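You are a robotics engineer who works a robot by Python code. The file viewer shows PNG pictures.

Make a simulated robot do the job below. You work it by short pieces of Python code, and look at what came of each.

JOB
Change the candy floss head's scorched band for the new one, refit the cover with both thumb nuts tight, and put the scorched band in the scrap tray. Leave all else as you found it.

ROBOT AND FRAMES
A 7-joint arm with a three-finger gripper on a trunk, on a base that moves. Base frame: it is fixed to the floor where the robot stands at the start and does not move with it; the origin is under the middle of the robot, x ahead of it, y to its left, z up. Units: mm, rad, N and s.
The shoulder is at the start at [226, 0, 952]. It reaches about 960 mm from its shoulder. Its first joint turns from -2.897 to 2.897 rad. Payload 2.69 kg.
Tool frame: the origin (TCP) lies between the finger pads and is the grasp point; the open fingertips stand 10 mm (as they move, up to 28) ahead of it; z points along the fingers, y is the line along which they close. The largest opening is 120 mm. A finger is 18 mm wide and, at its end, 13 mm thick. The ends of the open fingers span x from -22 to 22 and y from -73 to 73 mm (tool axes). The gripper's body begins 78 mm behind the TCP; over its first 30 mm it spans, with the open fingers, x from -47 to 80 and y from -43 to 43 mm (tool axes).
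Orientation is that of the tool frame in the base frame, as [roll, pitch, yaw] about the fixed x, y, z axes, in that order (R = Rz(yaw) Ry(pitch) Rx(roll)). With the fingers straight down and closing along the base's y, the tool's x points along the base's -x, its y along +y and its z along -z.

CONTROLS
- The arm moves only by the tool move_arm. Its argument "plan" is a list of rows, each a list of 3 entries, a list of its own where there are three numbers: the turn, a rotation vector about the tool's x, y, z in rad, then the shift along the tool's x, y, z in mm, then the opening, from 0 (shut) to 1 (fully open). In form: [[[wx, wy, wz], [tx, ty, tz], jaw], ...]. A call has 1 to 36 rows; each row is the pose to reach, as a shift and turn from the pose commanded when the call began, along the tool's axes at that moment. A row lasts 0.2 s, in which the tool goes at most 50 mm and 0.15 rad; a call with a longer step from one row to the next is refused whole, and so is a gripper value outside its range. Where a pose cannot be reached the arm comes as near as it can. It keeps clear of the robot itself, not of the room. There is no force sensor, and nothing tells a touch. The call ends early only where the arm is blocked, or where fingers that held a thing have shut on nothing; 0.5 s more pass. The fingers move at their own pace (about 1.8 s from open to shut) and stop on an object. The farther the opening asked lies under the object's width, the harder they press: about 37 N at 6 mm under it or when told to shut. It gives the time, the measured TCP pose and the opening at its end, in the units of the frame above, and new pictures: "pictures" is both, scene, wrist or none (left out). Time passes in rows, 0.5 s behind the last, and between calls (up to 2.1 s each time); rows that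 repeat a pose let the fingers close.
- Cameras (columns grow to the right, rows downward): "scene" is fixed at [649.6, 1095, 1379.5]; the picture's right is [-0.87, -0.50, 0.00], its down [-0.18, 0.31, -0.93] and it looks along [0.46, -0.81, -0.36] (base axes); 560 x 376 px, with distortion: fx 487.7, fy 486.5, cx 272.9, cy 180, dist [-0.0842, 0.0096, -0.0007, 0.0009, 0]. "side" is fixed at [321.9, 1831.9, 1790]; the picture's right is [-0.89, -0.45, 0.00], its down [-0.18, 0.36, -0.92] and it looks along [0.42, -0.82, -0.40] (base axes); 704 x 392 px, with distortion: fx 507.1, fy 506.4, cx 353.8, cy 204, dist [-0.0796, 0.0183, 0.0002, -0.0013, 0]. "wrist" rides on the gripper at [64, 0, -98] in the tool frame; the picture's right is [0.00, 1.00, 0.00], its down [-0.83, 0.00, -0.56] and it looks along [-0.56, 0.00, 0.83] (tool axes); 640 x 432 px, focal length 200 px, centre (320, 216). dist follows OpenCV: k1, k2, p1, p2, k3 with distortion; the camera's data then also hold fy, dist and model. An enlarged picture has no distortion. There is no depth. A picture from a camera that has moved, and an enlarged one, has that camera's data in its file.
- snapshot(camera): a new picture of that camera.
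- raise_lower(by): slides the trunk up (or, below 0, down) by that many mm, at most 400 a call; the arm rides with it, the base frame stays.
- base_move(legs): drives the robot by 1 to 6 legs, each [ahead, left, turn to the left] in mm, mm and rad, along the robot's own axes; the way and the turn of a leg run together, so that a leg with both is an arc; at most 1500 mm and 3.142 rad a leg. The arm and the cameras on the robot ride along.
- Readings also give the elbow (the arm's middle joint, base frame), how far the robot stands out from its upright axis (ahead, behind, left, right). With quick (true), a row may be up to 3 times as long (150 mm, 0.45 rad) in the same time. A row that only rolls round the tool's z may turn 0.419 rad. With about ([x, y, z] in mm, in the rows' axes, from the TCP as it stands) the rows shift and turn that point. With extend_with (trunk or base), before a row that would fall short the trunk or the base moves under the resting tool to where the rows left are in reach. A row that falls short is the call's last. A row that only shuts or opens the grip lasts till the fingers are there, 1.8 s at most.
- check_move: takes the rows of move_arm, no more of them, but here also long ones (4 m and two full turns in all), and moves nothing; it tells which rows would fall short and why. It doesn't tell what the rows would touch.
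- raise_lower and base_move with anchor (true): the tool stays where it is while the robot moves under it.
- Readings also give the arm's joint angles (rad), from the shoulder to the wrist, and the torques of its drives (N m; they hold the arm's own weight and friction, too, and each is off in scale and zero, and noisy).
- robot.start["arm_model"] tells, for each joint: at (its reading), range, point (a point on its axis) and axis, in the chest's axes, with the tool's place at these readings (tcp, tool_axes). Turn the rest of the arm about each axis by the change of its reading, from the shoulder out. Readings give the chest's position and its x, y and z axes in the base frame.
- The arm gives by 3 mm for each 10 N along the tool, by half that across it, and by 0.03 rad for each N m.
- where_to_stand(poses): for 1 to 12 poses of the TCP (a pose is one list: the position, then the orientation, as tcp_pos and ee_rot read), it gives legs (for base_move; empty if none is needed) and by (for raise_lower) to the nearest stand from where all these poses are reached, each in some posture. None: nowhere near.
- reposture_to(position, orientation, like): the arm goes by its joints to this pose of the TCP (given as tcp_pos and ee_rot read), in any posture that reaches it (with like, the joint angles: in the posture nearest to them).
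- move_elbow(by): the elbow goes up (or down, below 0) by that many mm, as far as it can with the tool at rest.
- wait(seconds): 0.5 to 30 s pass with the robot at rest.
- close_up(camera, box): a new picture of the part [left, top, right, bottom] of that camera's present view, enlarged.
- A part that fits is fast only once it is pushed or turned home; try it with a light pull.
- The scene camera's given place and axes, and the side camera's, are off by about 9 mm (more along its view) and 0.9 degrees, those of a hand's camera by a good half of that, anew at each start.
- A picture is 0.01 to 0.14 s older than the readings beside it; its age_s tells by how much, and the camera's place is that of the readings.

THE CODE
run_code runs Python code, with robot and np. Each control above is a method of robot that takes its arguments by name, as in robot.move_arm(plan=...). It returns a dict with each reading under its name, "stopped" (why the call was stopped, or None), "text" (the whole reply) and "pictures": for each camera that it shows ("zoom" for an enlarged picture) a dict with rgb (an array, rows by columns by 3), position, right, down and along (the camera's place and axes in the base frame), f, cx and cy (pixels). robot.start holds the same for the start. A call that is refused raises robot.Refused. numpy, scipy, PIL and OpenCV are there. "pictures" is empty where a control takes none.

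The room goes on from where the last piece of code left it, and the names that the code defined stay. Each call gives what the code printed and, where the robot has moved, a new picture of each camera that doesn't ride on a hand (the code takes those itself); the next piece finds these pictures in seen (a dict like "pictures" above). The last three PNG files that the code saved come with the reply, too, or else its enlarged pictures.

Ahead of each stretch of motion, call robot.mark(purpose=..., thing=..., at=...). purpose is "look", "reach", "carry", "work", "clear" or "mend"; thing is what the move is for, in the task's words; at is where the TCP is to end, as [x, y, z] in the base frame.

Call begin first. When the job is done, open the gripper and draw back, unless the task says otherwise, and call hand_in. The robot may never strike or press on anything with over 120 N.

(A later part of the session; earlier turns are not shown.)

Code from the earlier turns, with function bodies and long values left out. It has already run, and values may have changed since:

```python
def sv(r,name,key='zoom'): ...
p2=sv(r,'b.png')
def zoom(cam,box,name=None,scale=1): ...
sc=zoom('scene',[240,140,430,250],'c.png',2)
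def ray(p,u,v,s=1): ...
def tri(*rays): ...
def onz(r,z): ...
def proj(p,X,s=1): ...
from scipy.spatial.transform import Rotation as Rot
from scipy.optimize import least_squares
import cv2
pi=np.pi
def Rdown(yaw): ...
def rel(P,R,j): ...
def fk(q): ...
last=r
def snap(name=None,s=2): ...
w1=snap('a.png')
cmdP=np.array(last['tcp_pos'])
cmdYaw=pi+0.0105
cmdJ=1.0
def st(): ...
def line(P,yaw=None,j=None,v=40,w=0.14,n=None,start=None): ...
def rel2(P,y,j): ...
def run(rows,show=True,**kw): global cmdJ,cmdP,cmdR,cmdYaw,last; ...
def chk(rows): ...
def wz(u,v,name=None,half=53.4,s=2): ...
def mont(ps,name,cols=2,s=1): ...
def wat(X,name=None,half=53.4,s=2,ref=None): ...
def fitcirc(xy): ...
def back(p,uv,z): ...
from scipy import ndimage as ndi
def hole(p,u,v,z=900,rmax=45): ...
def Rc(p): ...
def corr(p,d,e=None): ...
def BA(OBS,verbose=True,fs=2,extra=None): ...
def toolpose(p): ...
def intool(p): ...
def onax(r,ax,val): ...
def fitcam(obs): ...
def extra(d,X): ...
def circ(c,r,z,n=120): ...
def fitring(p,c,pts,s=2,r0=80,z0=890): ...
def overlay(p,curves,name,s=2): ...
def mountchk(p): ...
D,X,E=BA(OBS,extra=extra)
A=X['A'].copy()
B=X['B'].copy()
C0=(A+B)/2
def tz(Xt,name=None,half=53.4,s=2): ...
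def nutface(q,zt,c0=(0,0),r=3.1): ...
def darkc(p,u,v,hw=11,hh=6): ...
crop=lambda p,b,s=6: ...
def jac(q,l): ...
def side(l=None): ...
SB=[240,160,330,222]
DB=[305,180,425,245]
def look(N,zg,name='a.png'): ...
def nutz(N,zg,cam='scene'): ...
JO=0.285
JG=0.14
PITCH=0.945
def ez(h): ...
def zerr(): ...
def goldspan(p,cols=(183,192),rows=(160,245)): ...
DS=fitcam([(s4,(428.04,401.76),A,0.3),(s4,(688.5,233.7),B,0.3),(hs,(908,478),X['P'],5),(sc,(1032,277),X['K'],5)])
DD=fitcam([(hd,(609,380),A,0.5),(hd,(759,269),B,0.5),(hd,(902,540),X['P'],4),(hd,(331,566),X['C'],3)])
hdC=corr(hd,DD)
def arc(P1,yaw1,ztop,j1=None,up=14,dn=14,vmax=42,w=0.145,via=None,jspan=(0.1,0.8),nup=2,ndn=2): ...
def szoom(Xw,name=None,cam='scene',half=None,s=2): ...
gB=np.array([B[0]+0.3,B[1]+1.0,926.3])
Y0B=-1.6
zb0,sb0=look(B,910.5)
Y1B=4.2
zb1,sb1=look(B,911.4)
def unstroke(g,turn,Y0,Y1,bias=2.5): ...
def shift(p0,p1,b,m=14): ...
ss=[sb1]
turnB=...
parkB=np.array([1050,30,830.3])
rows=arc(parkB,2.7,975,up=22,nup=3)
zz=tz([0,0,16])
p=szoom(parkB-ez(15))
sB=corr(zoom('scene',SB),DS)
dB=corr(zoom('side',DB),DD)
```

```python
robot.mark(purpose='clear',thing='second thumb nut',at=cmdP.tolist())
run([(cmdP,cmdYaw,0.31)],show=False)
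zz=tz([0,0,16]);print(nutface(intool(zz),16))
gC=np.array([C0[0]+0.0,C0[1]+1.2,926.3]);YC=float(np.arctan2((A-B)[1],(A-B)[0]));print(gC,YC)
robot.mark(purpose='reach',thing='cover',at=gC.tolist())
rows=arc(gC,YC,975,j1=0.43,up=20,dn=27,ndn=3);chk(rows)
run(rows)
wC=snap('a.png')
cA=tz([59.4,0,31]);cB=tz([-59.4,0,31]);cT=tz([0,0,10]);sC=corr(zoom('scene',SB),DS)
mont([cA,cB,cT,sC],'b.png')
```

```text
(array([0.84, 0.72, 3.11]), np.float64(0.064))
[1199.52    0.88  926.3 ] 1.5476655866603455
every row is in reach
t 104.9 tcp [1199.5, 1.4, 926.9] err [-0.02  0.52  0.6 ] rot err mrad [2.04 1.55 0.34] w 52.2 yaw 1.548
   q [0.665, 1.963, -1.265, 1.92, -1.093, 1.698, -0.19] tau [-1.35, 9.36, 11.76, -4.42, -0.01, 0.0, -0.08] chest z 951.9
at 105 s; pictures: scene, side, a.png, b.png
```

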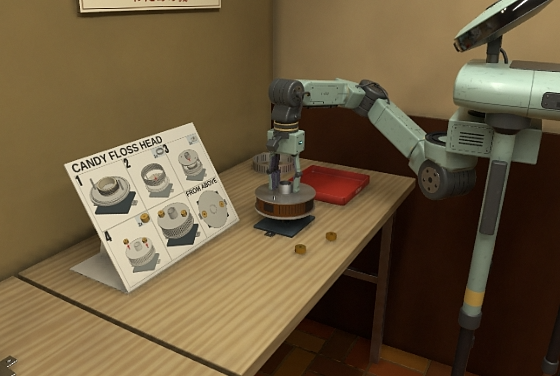

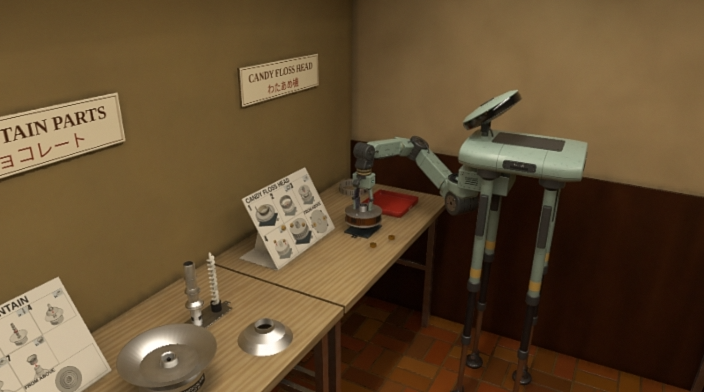

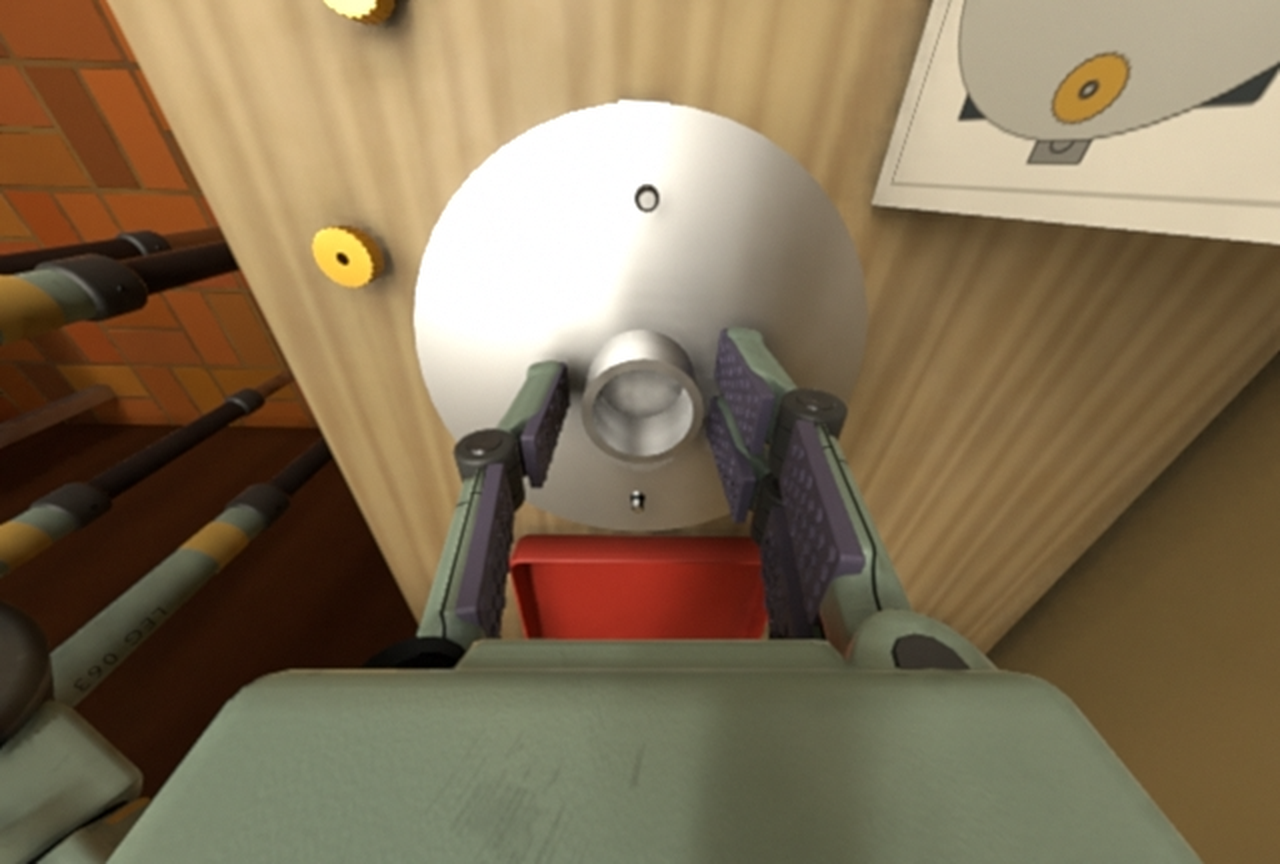

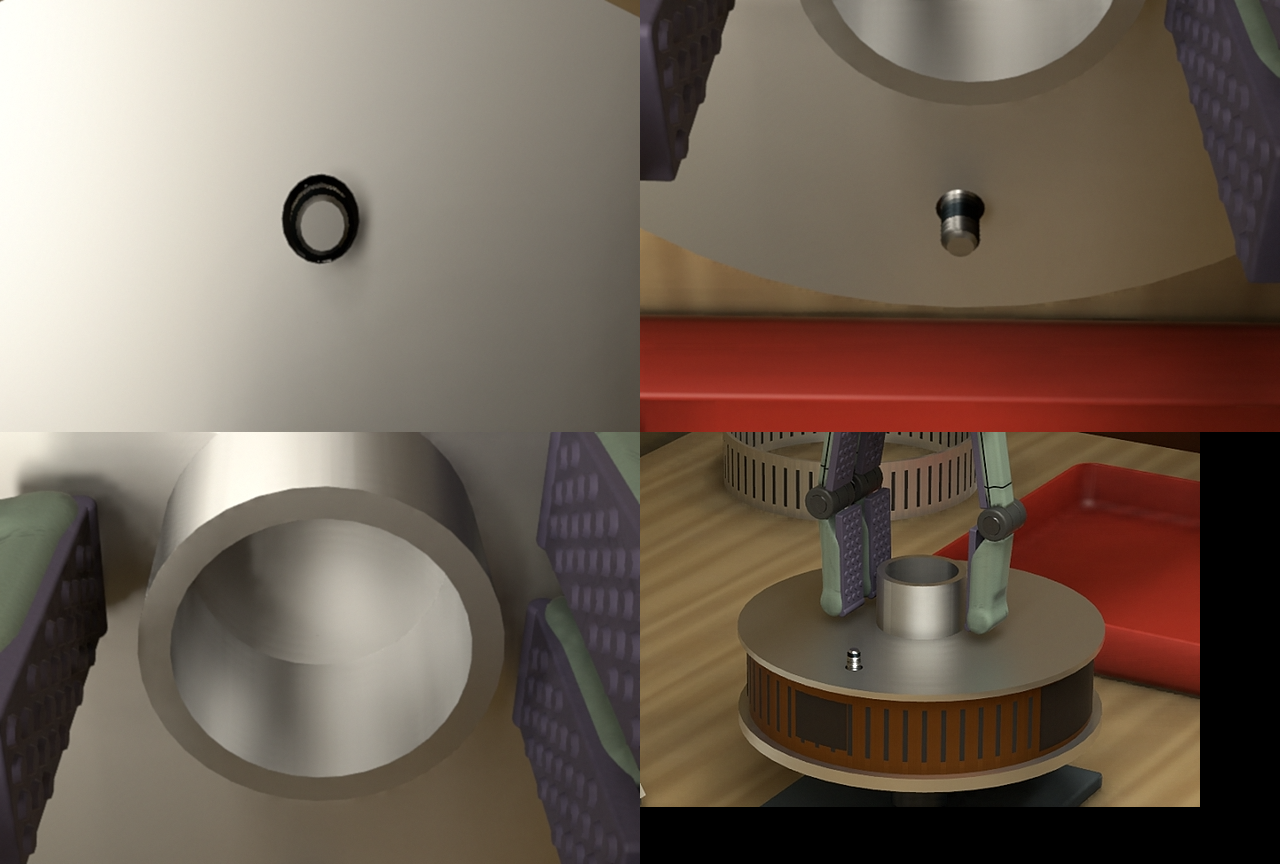

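```python
def coverpics():
    return dict(A=tz([59.4,0,31]),B=tz([-59.4,0,31]),T=tz([0,0,10]),card=wz(470,80),s=corr(zoom('scene',SB),DS),d=corr(zoom('side',DB),DD),w=snap(),cmd=(cmdP.copy(),cmdYaw))
ref0=coverpics()
robot.mark(purpose='carry',thing='cover',at=[1185,240,836])
JC=0.24
run([(gC,YC,JC)])
ref1=coverpics()
run([(gC+ez(h),YC,JC) for h in (2,6,11,16)]);zerr()
ref2=coverpics()
mont([ref1['A'],ref1['B'],ref2['A'],ref2['B']],'a.png');mont([ref2['s']],'b.png',1,2)
```

```text
t 105.8 tcp [1199.6, 1.3, 926.9] err [0.08 0.42 0.6 ] rot err mrad [2.04 1.55 0.34] w 38.0 yaw 1.548
   q [0.665, 1.963, -1.265, 1.922, -1.093, 1.698, -0.19] tau [-2.01, 9.24, 11.96, -5.06, 0.16, 0.17, -0.11] chest z 951.9
t 107.1 tcp [1198.0, -0.2, 942.8] err [-1.52 -1.08  0.5 ] rot err mrad [2.03 1.55 2.34] w 38.0 yaw 1.548
   q [0.665, 1.983, -1.241, 1.895, -1.068, 1.723, -0.199] tau [-2.12, 9.51, 12.31, -5.37, -0.05, 0.09, -0.09] chest z 951.9
z err [0.5  0.12 0.84] mean 0.49
at 107 s; pictures: scene, side, a.png, b.png
```

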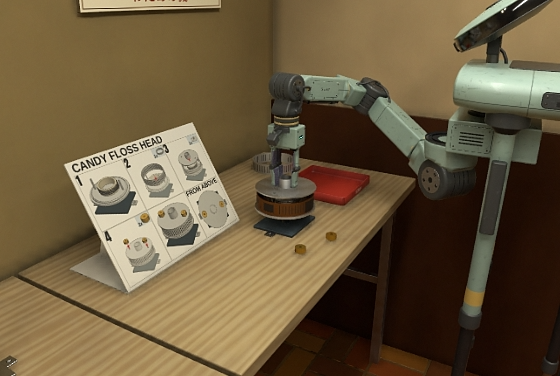

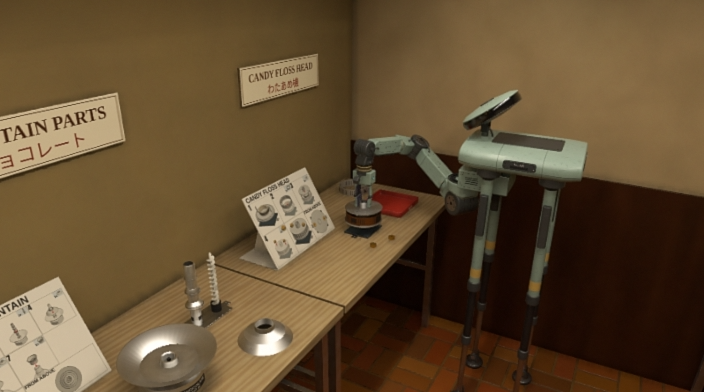

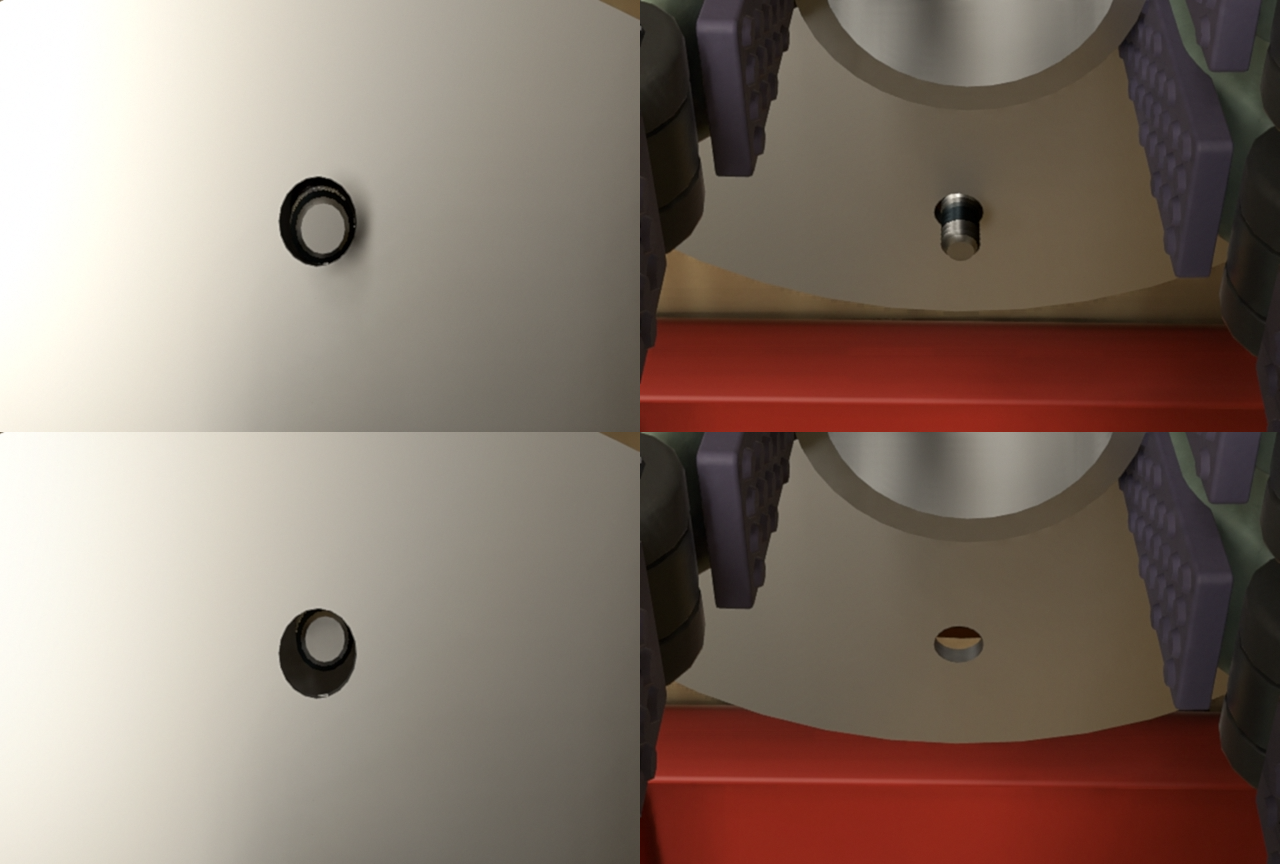

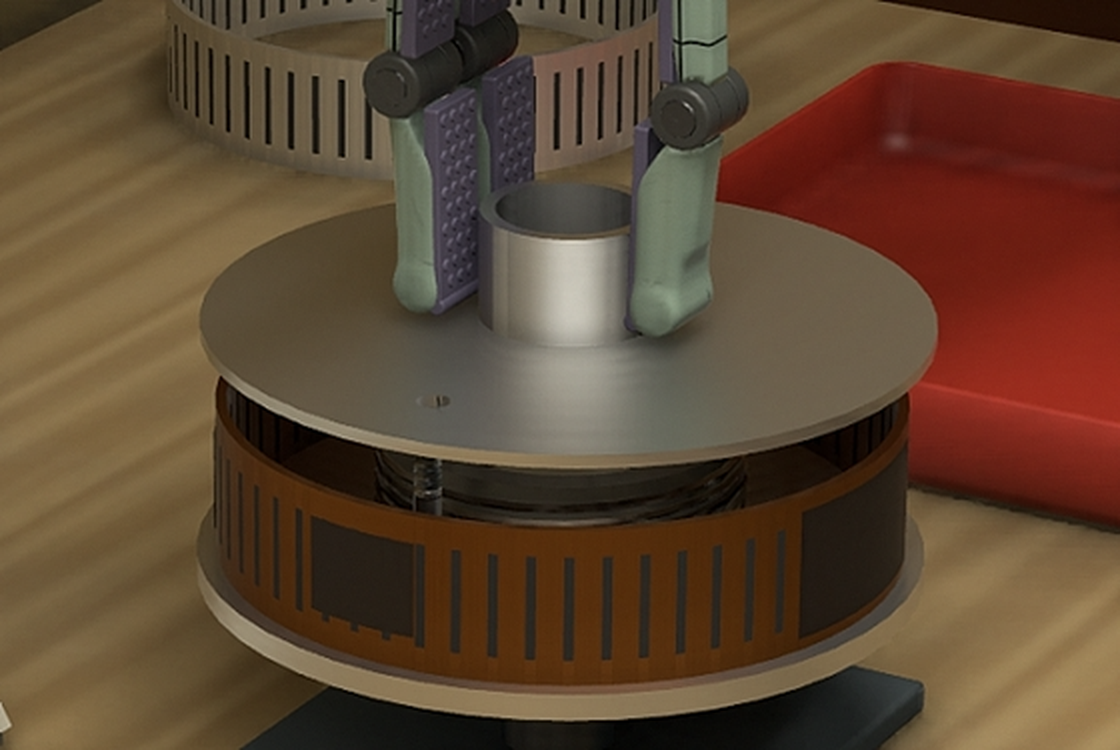

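```python
parkC=np.array([1188,235,834.5])
rows=arc(parkC,YC,972,up=10,nup=1,dn=16,ndn=3,vmax=36);chk(rows)
print([ (round(np.linalg.norm(P[:2]-C0[:2])),round(P[2])) for P,y,j in rows])
run(rows);zerr()
ref3=coverpics()
p=szoom(parkC-ez(25));pC0=p
mont([ref3['A'],ref3['B'],p,ref3['w']],'a.png');mont([ref3['s']],'b.png',1,2)
```

```text
every row is in reach
[(1, 952), (9, 964), (29, 970), (54, 972), (83, 972), (114, 972), (147, 972), (181, 972), (212, 964), (231, 940), (236, 911), (236, 886), (236, 865), (236, 850), (236, 843), (236, 838), (236, 834)]
t 110.8 tcp [1189.5, 234.9, 834.4] err [ 1.5 -0.1 -0.1] rot err mrad [1.04 1.57 0.34] w 38.0 yaw 1.548
   q [-0.009, 1.869, -1.571, 1.555, -1.271, 1.574, 0.026] tau [-1.85, 13.21, 13.71, -3.38, -0.02, 0.1, -0.02] chest z 951.8
z err [-0.1   0.29 -0.47] mean -0.09
at 111 s; pictures: scene, side, a.png, b.png
```

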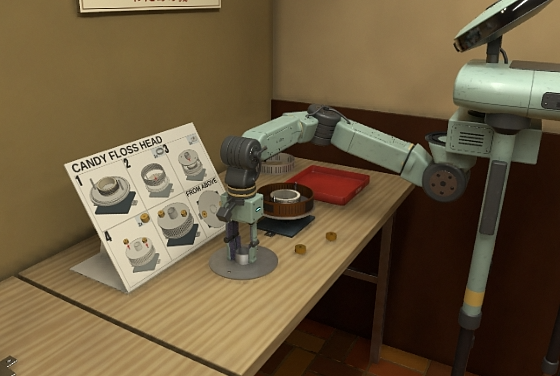

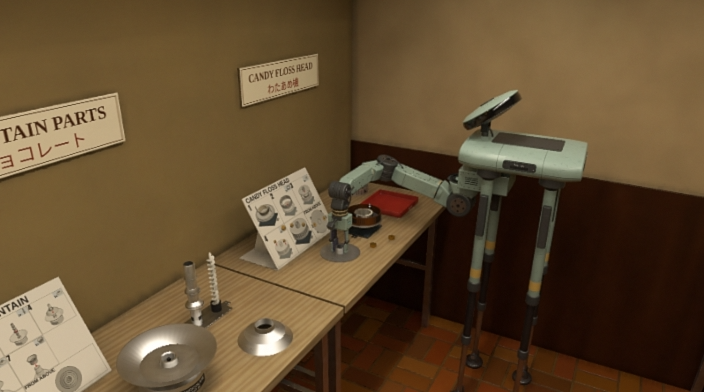

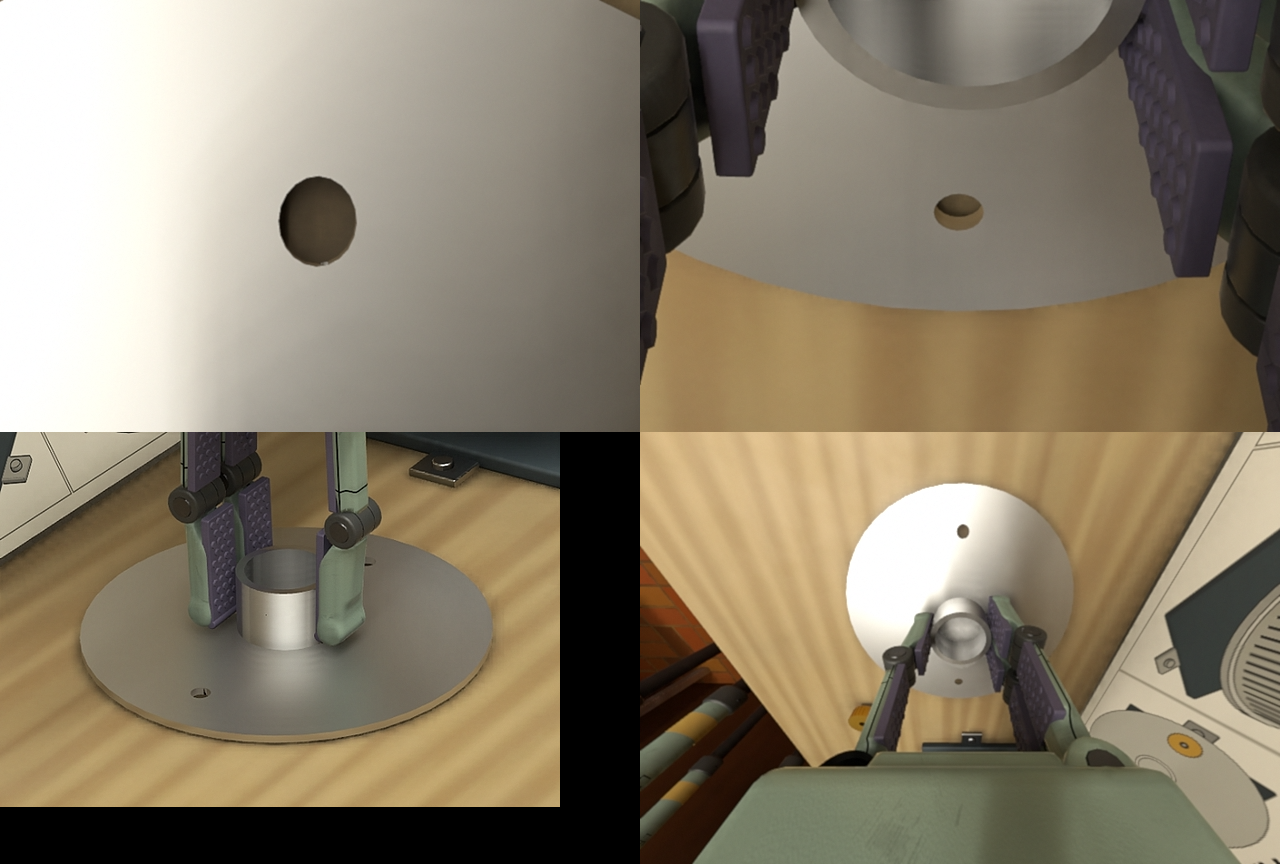

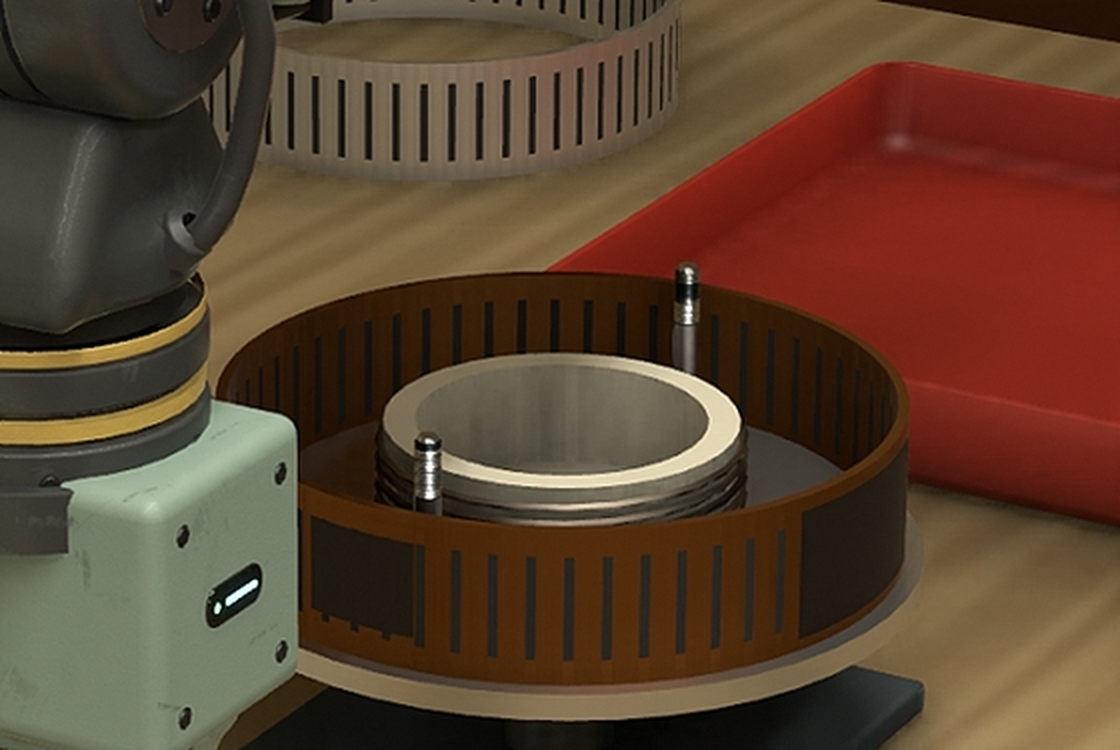

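```python
print('band top outer',fitring(ref3['s'],C0,[(216,395),(910,395),(562,528),(562,271),(800,500)]))
print('heater',fitring(ref3['s'],C0,[(383,418),(743,418),(562,487),(562,352)],r0=40))
robot.mark(purpose='clear',thing='cover',at=(parkC-ez(.7)).tolist())
parkC=parkC-ez(.7)
run([(parkC,YC,JC),(parkC,YC,0.43)],show=False)
ref4=coverpics();p=szoom(parkC-ez(24.3));print('cover moved px',shift(pC0,p,(170,245,230,305)))
gR=np.array([C0[0]-73.6,C0[1]+1.0,891.0])
robot.mark(purpose='reach',thing='scorched band',at=gR.tolist())
rows=arc(gR,pi/2,955,j1=0.18,up=28,dn=34,ndn=3);chk(rows)
print([ (round(np.linalg.norm(P[:2]-C0[:2])),round(P[2])) for P,y,j in rows])
run(rows)
wR=snap('a.png');zz=tz([0,0,5]);sR0=corr(zoom('scene',SB),DS)
mont([zz,sR0,ref4['A'],ref4['B']],'b.png')
```

```text
band top outer (array([ 76.61, 891.9 ]), array([-0. ,  0.5, -1. , -0.4,  0.9]))
heater (array([ 39.77, 886.04]), array([-0.1,  0.5, -0.2, -0.2]))
cover moved px [1.55 0.15]
every row is in reach
[(236, 844), (236, 862), (236, 879), (235, 904), (227, 933), (200, 952), (166, 955), (133, 955), (104, 955), (82, 955), (72, 952), (72, 941), (74, 925), (74, 910), (74, 898), (74, 891)]
t 115.4 tcp [1125.8, -1.7, 892.3] err [-0.12 -2.38  1.3 ] rot err mrad [ 6.    0.59 -0.79] w 21.1 yaw 1.571
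   q [0.705, 1.876, -1.201, 2.185, -1.107, 1.676, 0.005] tau [-1.56, 8.72, 11.45, -4.69, 0.02, 0.02, -0.09] chest z 951.8
at 115 s; pictures: scene, side, a.png, b.png
```

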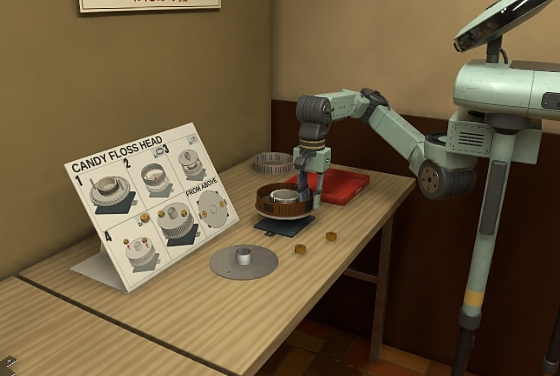

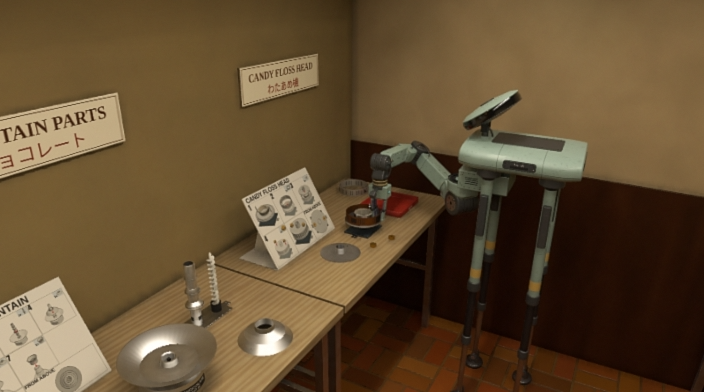

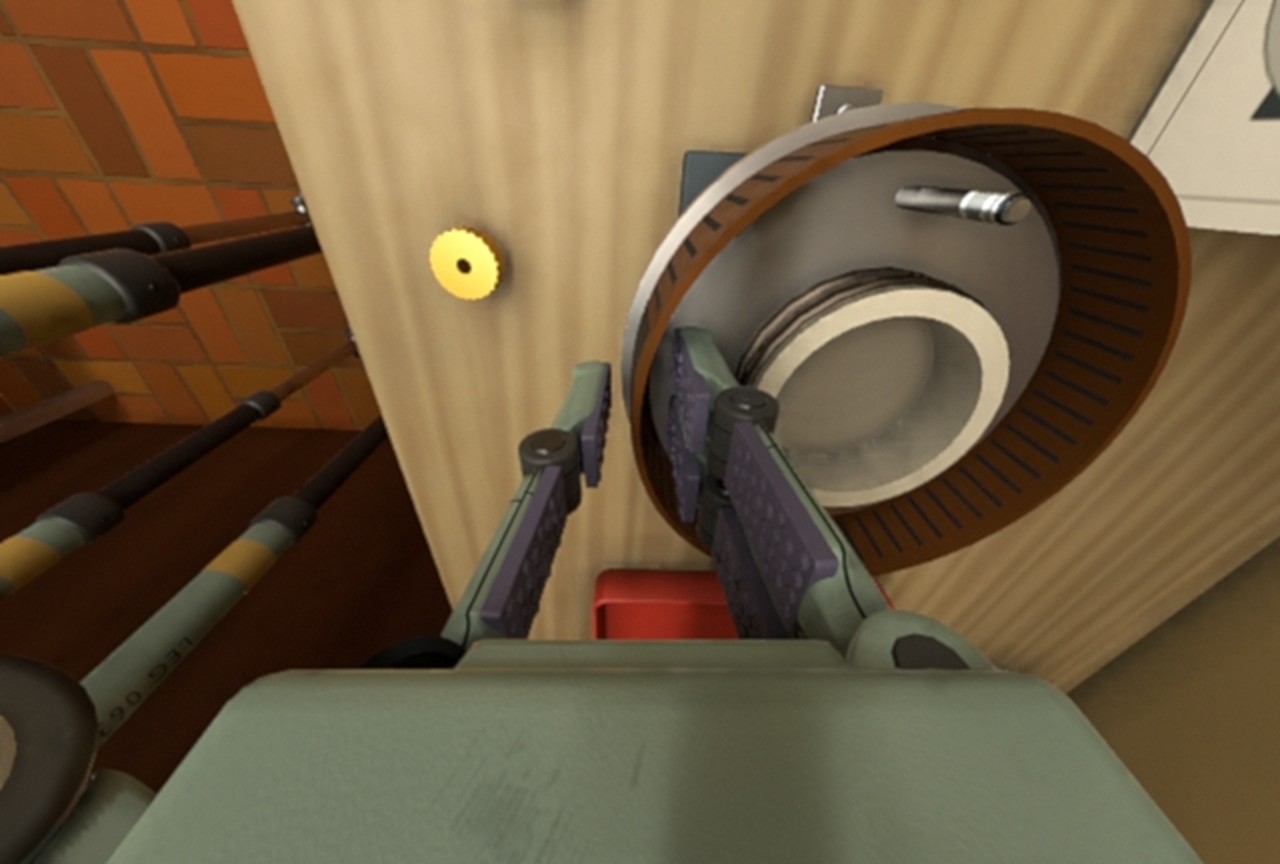

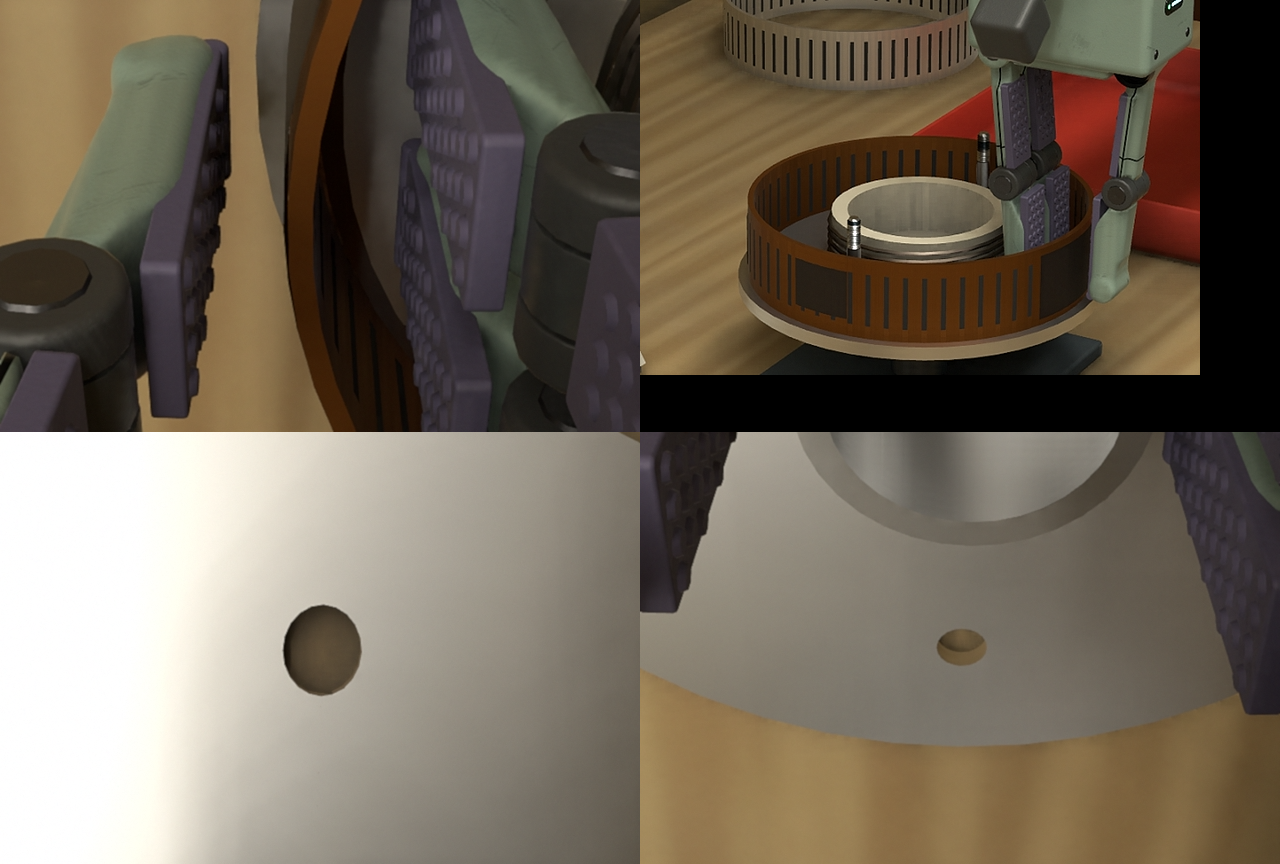

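```python
def ringpts(x,a,r=None,dz=0):
    R=Rot.from_rotvec([x[3]/1000,x[4]/1000,0]).as_matrix();r=x[5] if r is None else r
    return x[:3]+np.stack([r*np.cos(a),r*np.sin(a),np.full(len(a),float(dz))],1)@R.T
def edges(q,x,a,r,dz=0,rng=4,thr=3):
    im=ndi.gaussian_filter(q['rgb'].astype(float),(0.7,0.7,0));H,W=im.shape[:2]
    uv=proj(q,ringpts(x,a,r,dz));t=proj(q,ringpts(x,a+1e-3,r,dz))-uv;t/=np.linalg.norm(t,axis=1)[:,None];n=np.stack([t[:,1],-t[:,0]],1)
    s=np.arange(-rng-1,rng+1.01,0.1);out=[]
    for i in range(len(a)):
        if not(rng+3<uv[i,0]<W-rng-3 and rng+3<uv[i,1]<H-rng-3):continue
        val=0
        for o in (-2,-1,0,1,2):
            pp=uv[i]+np.outer(s,n[i])+o*t[i]
            val=val+np.stack([ndi.map_coordinates(im[...,c],[pp[:,1]-.5,pp[:,0]-.5],order=1) for c in range(3)],1)/5
        g=np.linalg.norm(val[20:]-val[:-20],axis=1)/2;k=g.argmax()
        if g[k]>thr and 0<k<len(g)-1: out.append((a[i],uv[i]+s[k+10]*n[i],n[i]))
    return out
def bandpics():
    return dict(all=zoom('wrist',[270,45,630,290]),a=zoom('wrist',[300,45,480,167]),b=zoom('wrist',[440,45,620,167]),c=zoom('wrist',[420,165,610,293]),d=zoom('wrist',[250,160,430,282]),
                s=corr(zoom('scene',SB),DS),sd=corr(zoom('side',DB),DD),w=snap(),cmd=(cmdP.copy(),cmdYaw))
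b0=bandpics()
q=intool(b0['all'])
x=np.array([0,73.6,-0.5,0,0,76.5]);a=np.linspace(0,2*pi,120,endpoint=False)
overlay(q,[ringpts(x,a),ringpts(x,a,74),ringpts(x,a,74,35.7)],'a.png')
print(back(intool(zz),[(290,240),(315,240)],-0.5))
```

```text
[[ 0.54 -3.11 -0.5 ]
 [ 0.6  -0.58 -0.5 ]]
at 115 s; pictures: a.png
```

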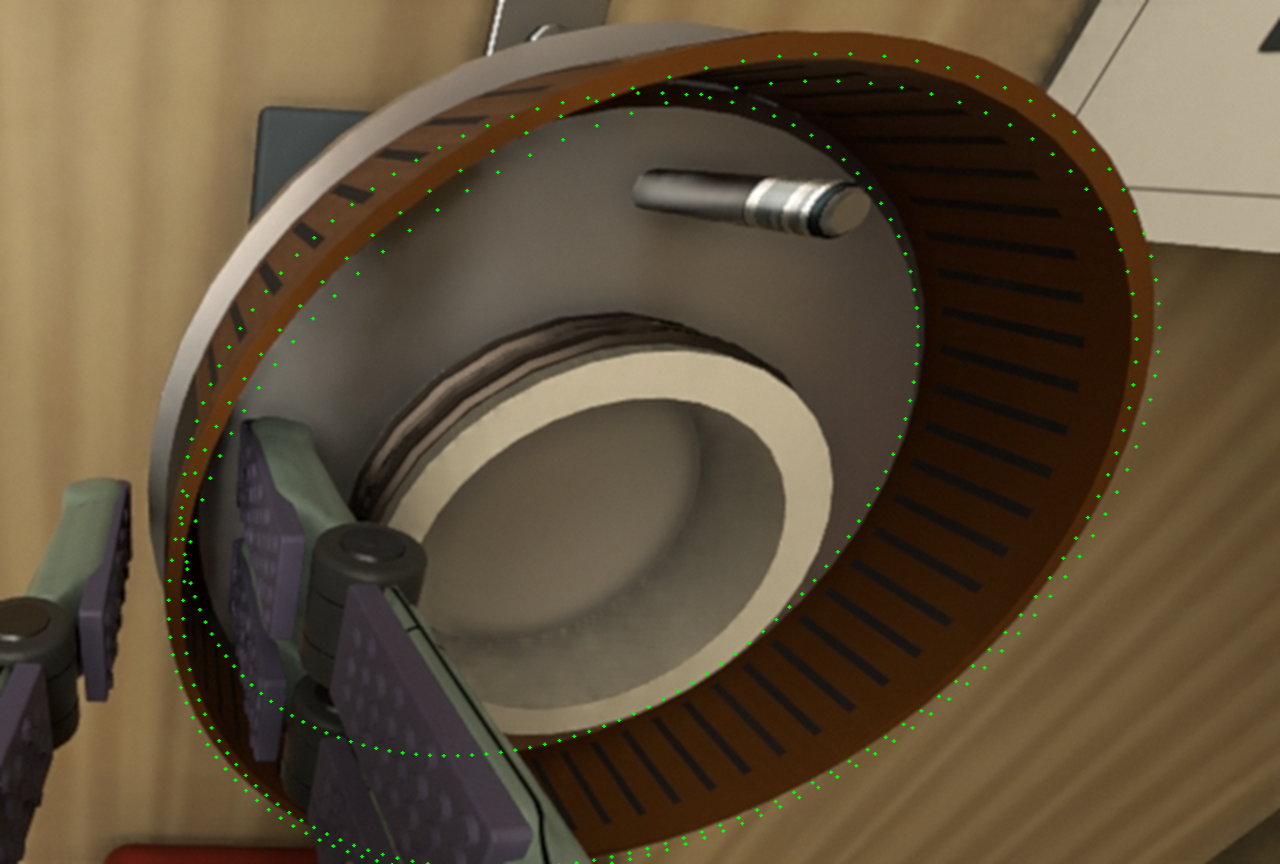

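```python
def fitband(qs,x0,segs,rng=(8,4,2.5),prior=(50,50,5,30,30,0.5),xp=None,name=None):
    "segs: list of (dr,dz,angles)"
    x=np.array(x0,float);xp=np.array(x0 if xp is None else xp,float)
    for g in rng:
        ob=[]
        for q in qs:
            for dr,dz,a in segs:
                e=edges(q,x,a,x[5]+dr,dz,rng=g)
                if e: ob.append((q,dr,dz,np.array([i[0] for i in e]),np.array([i[1] for i in e]),np.array([i[2] for i in e])))
        def res(x): return np.r_[np.concatenate([((proj(q,ringpts(x,a,x[5]+dr,dz))-uv)*n).sum(1) for q,dr,dz,a,uv,n in ob]),(x-xp)/np.array(prior)*0.5]
        s=least_squares(res,x,loss='cauchy',f_scale=0.7);x=s.x
    r=s.fun[:-6];print('ring',x,'n',len(r),'inl',(abs(r)<1).sum(),'mad %.2f'%np.median(abs(r)))
    if name: mont([overlay(q,[ringpts(x,a,x[5]+dr,dz) for dr,dz,a in segs],None,1) for q in qs],name)
    return x
aa=np.radians(np.r_[np.arange(20,150,2),np.arange(240,275,2)]);ai=np.radians(np.arange(-80,0,2))
segsW=[(0,0,aa),(-2.5,0,ai)]
xb0=fitband([intool(b0[k]) for k in 'abcd'],[2.6,73.4,-0.5,0,0,76.5],segsW,prior=(50,50,5,30,30,0.02),name='a.png')
```

```text
ring [ 2.14 73.18  0.85  1.19 -6.57 76.5 ] n 127 inl 122 mad 0.18
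at 115 s; pictures: a.png
```

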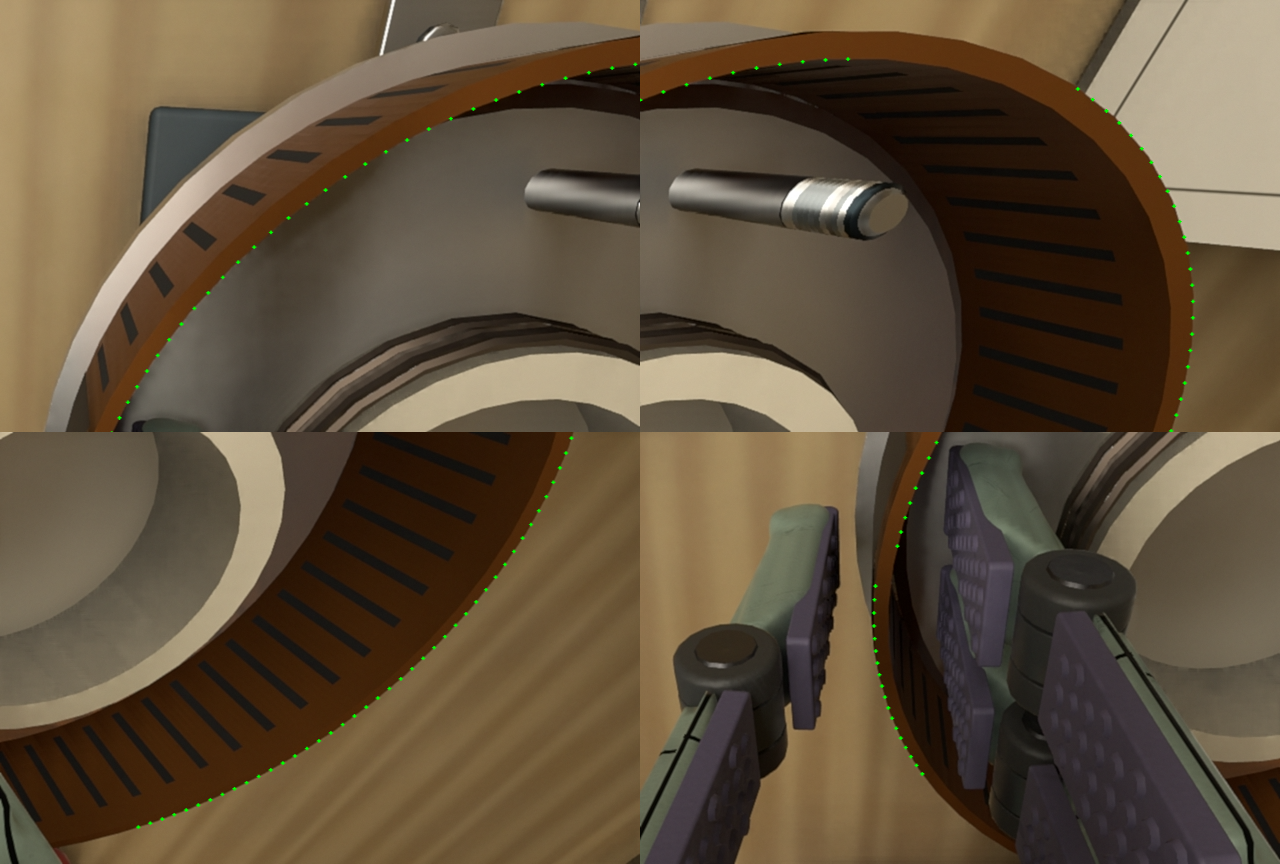

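```python
print('tray corner',tri(ray(corr(w1,D,E[1]),490,180,2),ray(corr(sc,DS),610,388,2)))
TR=back(corr(w1,D,E[1]),np.array([(196,156),(497,175),(523,409),(304,403)])/2,826);print(TR,TR.mean(0))
gR=gR+[-0.3,1.7,0]
robot.mark(purpose='carry',thing='scorched band',at=[float(TR.mean(0)[0]-73.5),float(TR.mean(0)[1]),838])
run([(gR,cmdYaw,cmdJ),(gR,cmdYaw,0)])
b1=bandpics();xb1=fitband([intool(b1[k]) for k in 'abcd'],[0.5,73.4,0.8,0,-6,76.5],segsW,prior=(50,50,5,30,30,0.02))
run([(gR+ez(h),cmdYaw,0) for h in (2,6,14,28,46,60,68)]);zerr()
b2=bandpics();xb2=fitband([intool(b2[k]) for k in 'abcd'],xb1,segsW,rng=(14,8,4,2.5),prior=(50,50,5,60,30,0.02),name='a.png')
p=zoom('scene',[232,160,342,234],'b.png',2)
```

```text
tray corner (array([1099.42, -183.59,  831.75]), [0.8, 0.8])
[[1092.84 -412.02  826.  ]
 [1096.76 -178.87  826.  ]
 [1315.79 -185.67  826.  ]
 [1316.07 -423.9   826.  ]] [1205.37 -300.12  826.  ]
t 116.5 tcp [1125.2, -0.1, 891.7] err [-0.42 -2.48  0.7 ] rot err mrad [ 6.    0.59 -0.79] w 5.4 yaw 1.571
   q [0.698, 1.878, -1.204, 2.183, -1.108, 1.672, 0.009] tau [-1.68, 8.39, 11.36, -4.51, -0.01, -0.04, -0.04] chest z 951.8
ring [ 1.38 73.99  0.65  2.58 -6.76 76.5 ] n 125 inl 122 mad 0.20
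t 118.3 tcp [1126.2, 2.3, 958.5] err [ 0.58 -0.08 -0.5 ] rot err mrad [-1.   -2.59  1.2 ] w 5.4 yaw 1.571
   q [0.684, 1.958, -1.087, 2.065, -0.991, 1.773, -0.021] tau [-2.04, 8.6, 11.29, -5.86, -0.09, 0.07, -0.09] chest z 951.8
z err [-0.5  -0.71 -0.57] mean -0.59
ring [ 1.42 74.12  1.01  7.45 -7.33 76.5 ] n 122 inl 118 mad 0.20
at 118 s; pictures: scene, side, a.png, b.png
```

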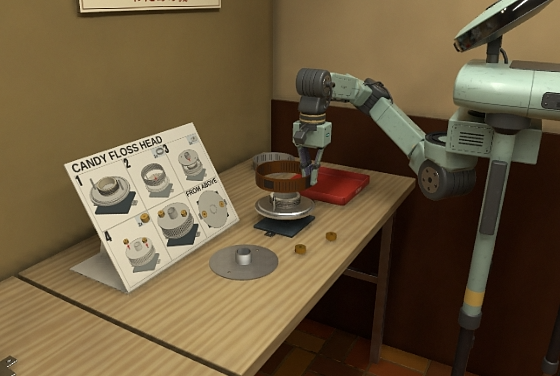

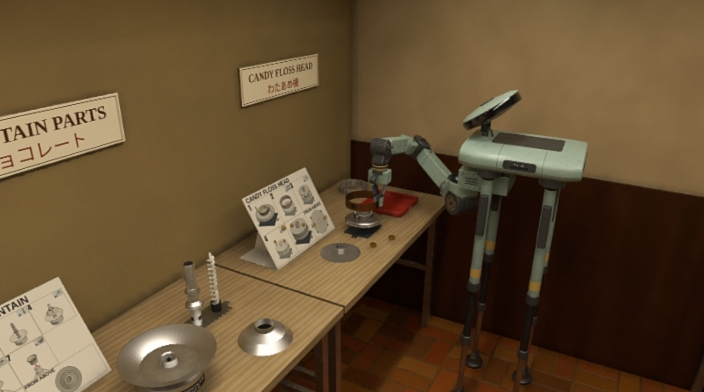

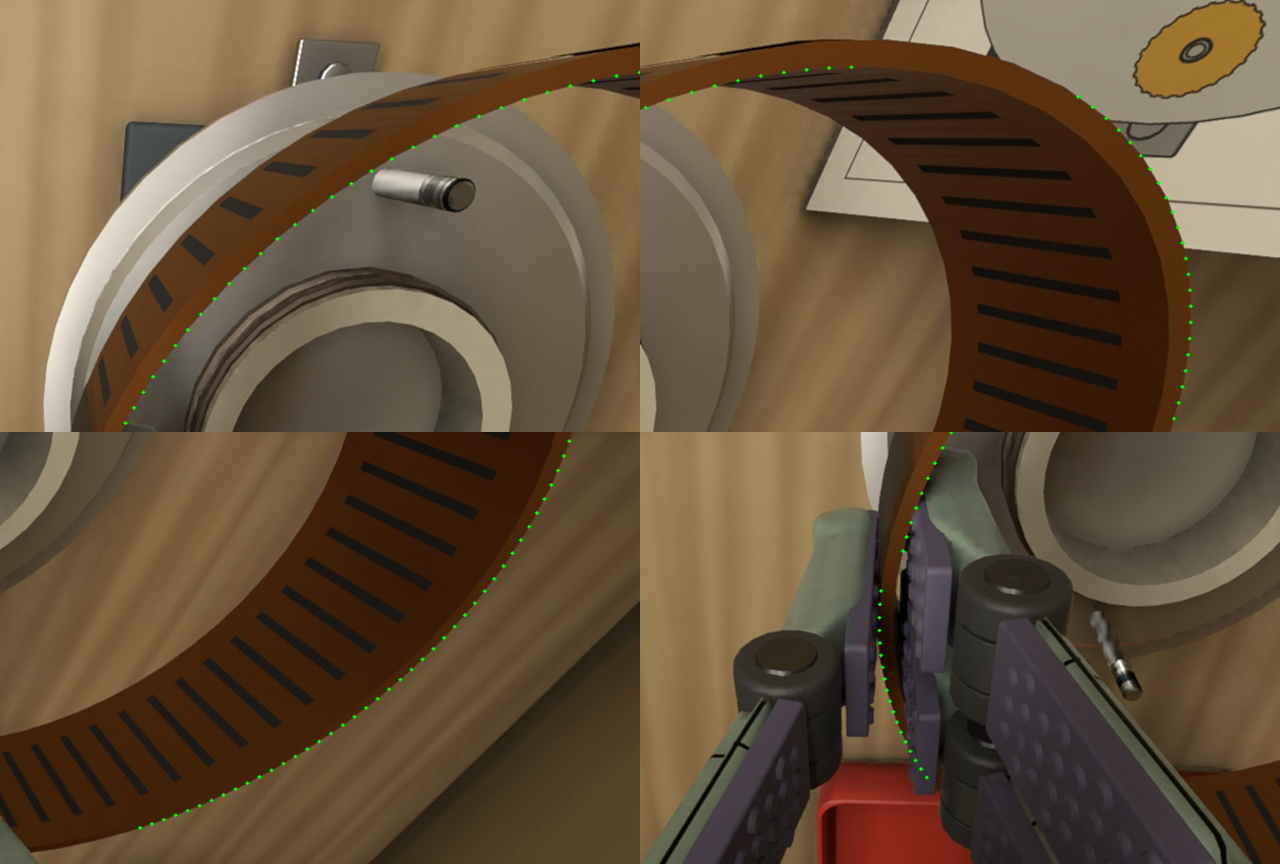

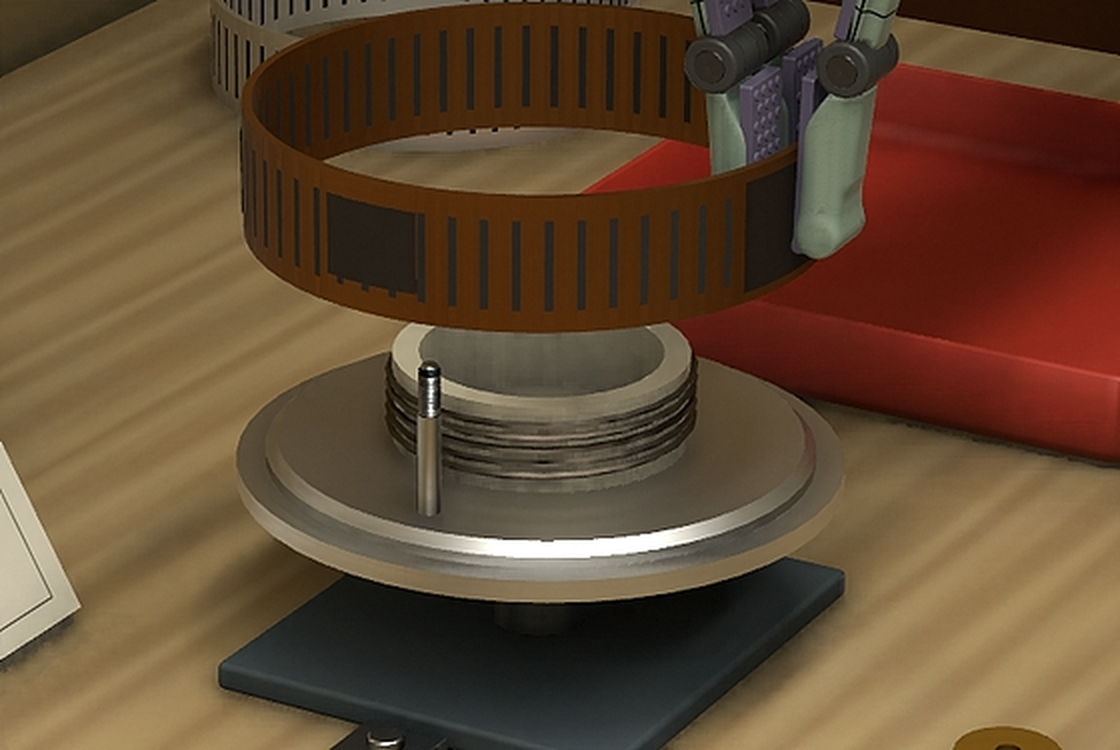

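```python
pn=corr(p2,DS)
pts=np.array([(76,66),(225,66),(150,44),(150,89)]);c=back(pn,pts,836);print(c,fitcirc(c[:,:2]))
pts=np.array([(397,62),(742,62),(570,2),(570,122)])/2;c=back(hdC,pts,836);print(fitcirc(c[:,:2]))
parkR=np.array([1410.,-105,800])
c1=corr(w1,D,E[1])
overlay(c1,[circ(parkR,76.5,800),circ(parkR,76.5,836),circ(fitcirc(c[:,:2])[0],76.5,836)],'a.png')
```

```text
[[1516.77 -358.27  836.  ]
 [1384.94 -433.19  836.  ]
 [1487.61 -461.59  836.  ]
 [1416.3  -331.55  836.  ]] (array([1450.85, -396.81,   74.89]), np.float64(0.9395546864349932))
(array([1450.24, -395.67,   76.63]), np.float64(1.2179050721529134))
at 118 s; pictures: a.png
```

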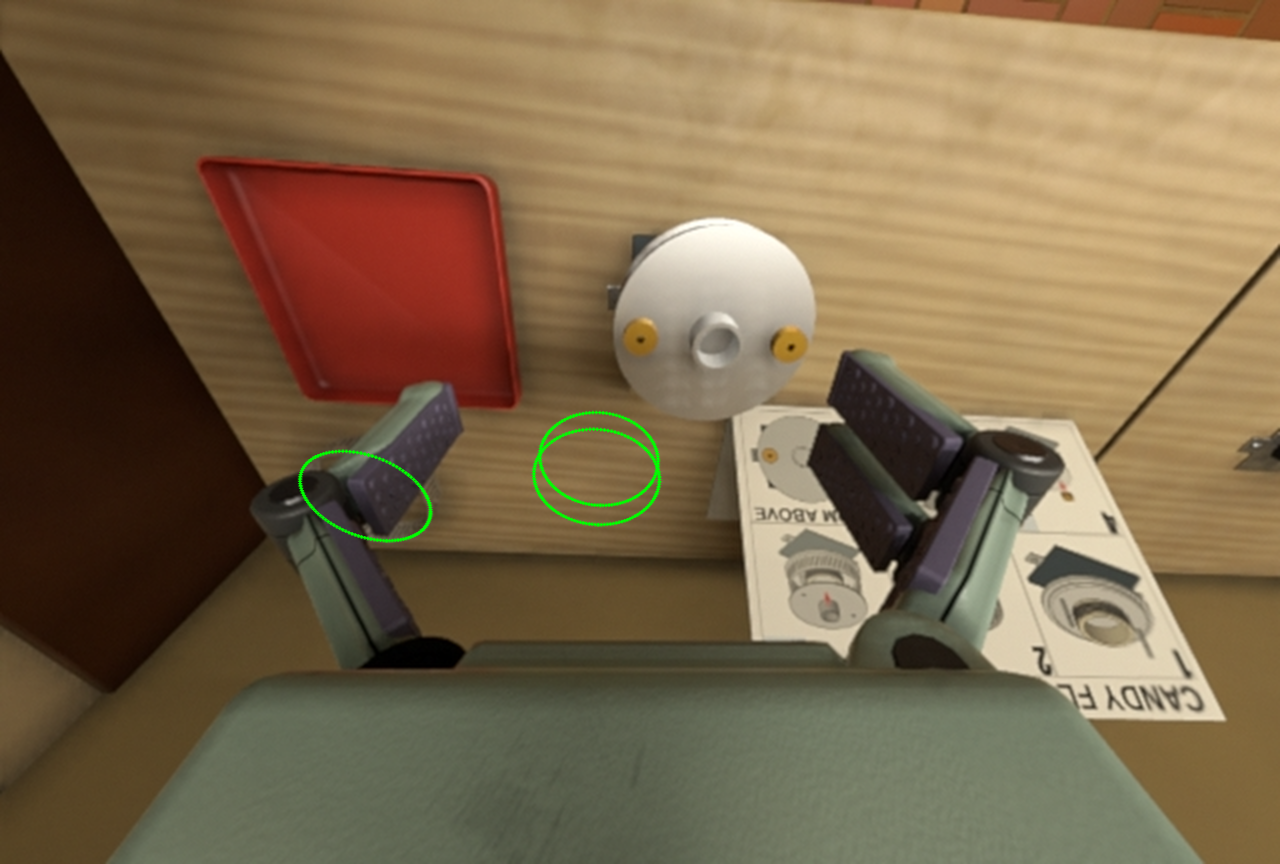

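```python
gP=np.array([1336.,-105,835.3])
robot.mark(purpose='carry',thing='scorched band',at=gP.tolist())
rows=arc(gP,pi/2,959,up=0,dn=16,ndn=3,vmax=34);chk(rows)
print([ (round(np.linalg.norm(P[:2]+[74,0]-C0[:2])),round(P[2])) for P,y,j in rows])
run(rows);zerr()
b3=bandpics();xb3=fitband([intool(b3[k]) for k in 'abcd'],xb2,segsW,prior=(50,50,5,60,30,0.02))
w=snap('a.png');print(last['elbow'])
sE=corr(zoom('scene',SB),DS);dE=corr(zoom('side',DB),DD)
```

```text
every row is in reach
[(13, 959), (32, 959), (56, 959), (83, 959), (113, 959), (144, 959), (175, 959), (206, 954), (227, 934), (235, 909), (235, 885), (235, 865), (235, 851), (235, 844), (235, 838), (235, 835)]
t 121.9 tcp [1336.1, -105.0, 834.4] err [ 0.1  0.  -0.9] rot err mrad [ 0.   -3.59  1.2 ] w 5.4 yaw 1.571
   q [0.737, 1.752, -1.433, 1.655, -1.382, 1.688, -0.618] tau [-1.2, 11.97, 13.81, -1.91, -0.06, 0.03, -0.02] chest z 951.9
z err [-0.9  -0.87  0.53] mean -0.41
ring [ 1.41 74.2   1.15 11.31 -7.12 76.5 ] n 126 inl 123 mad 0.18
[1099.7, -376.4, 1017.1]
at 122 s; pictures: scene, side, a.png
```

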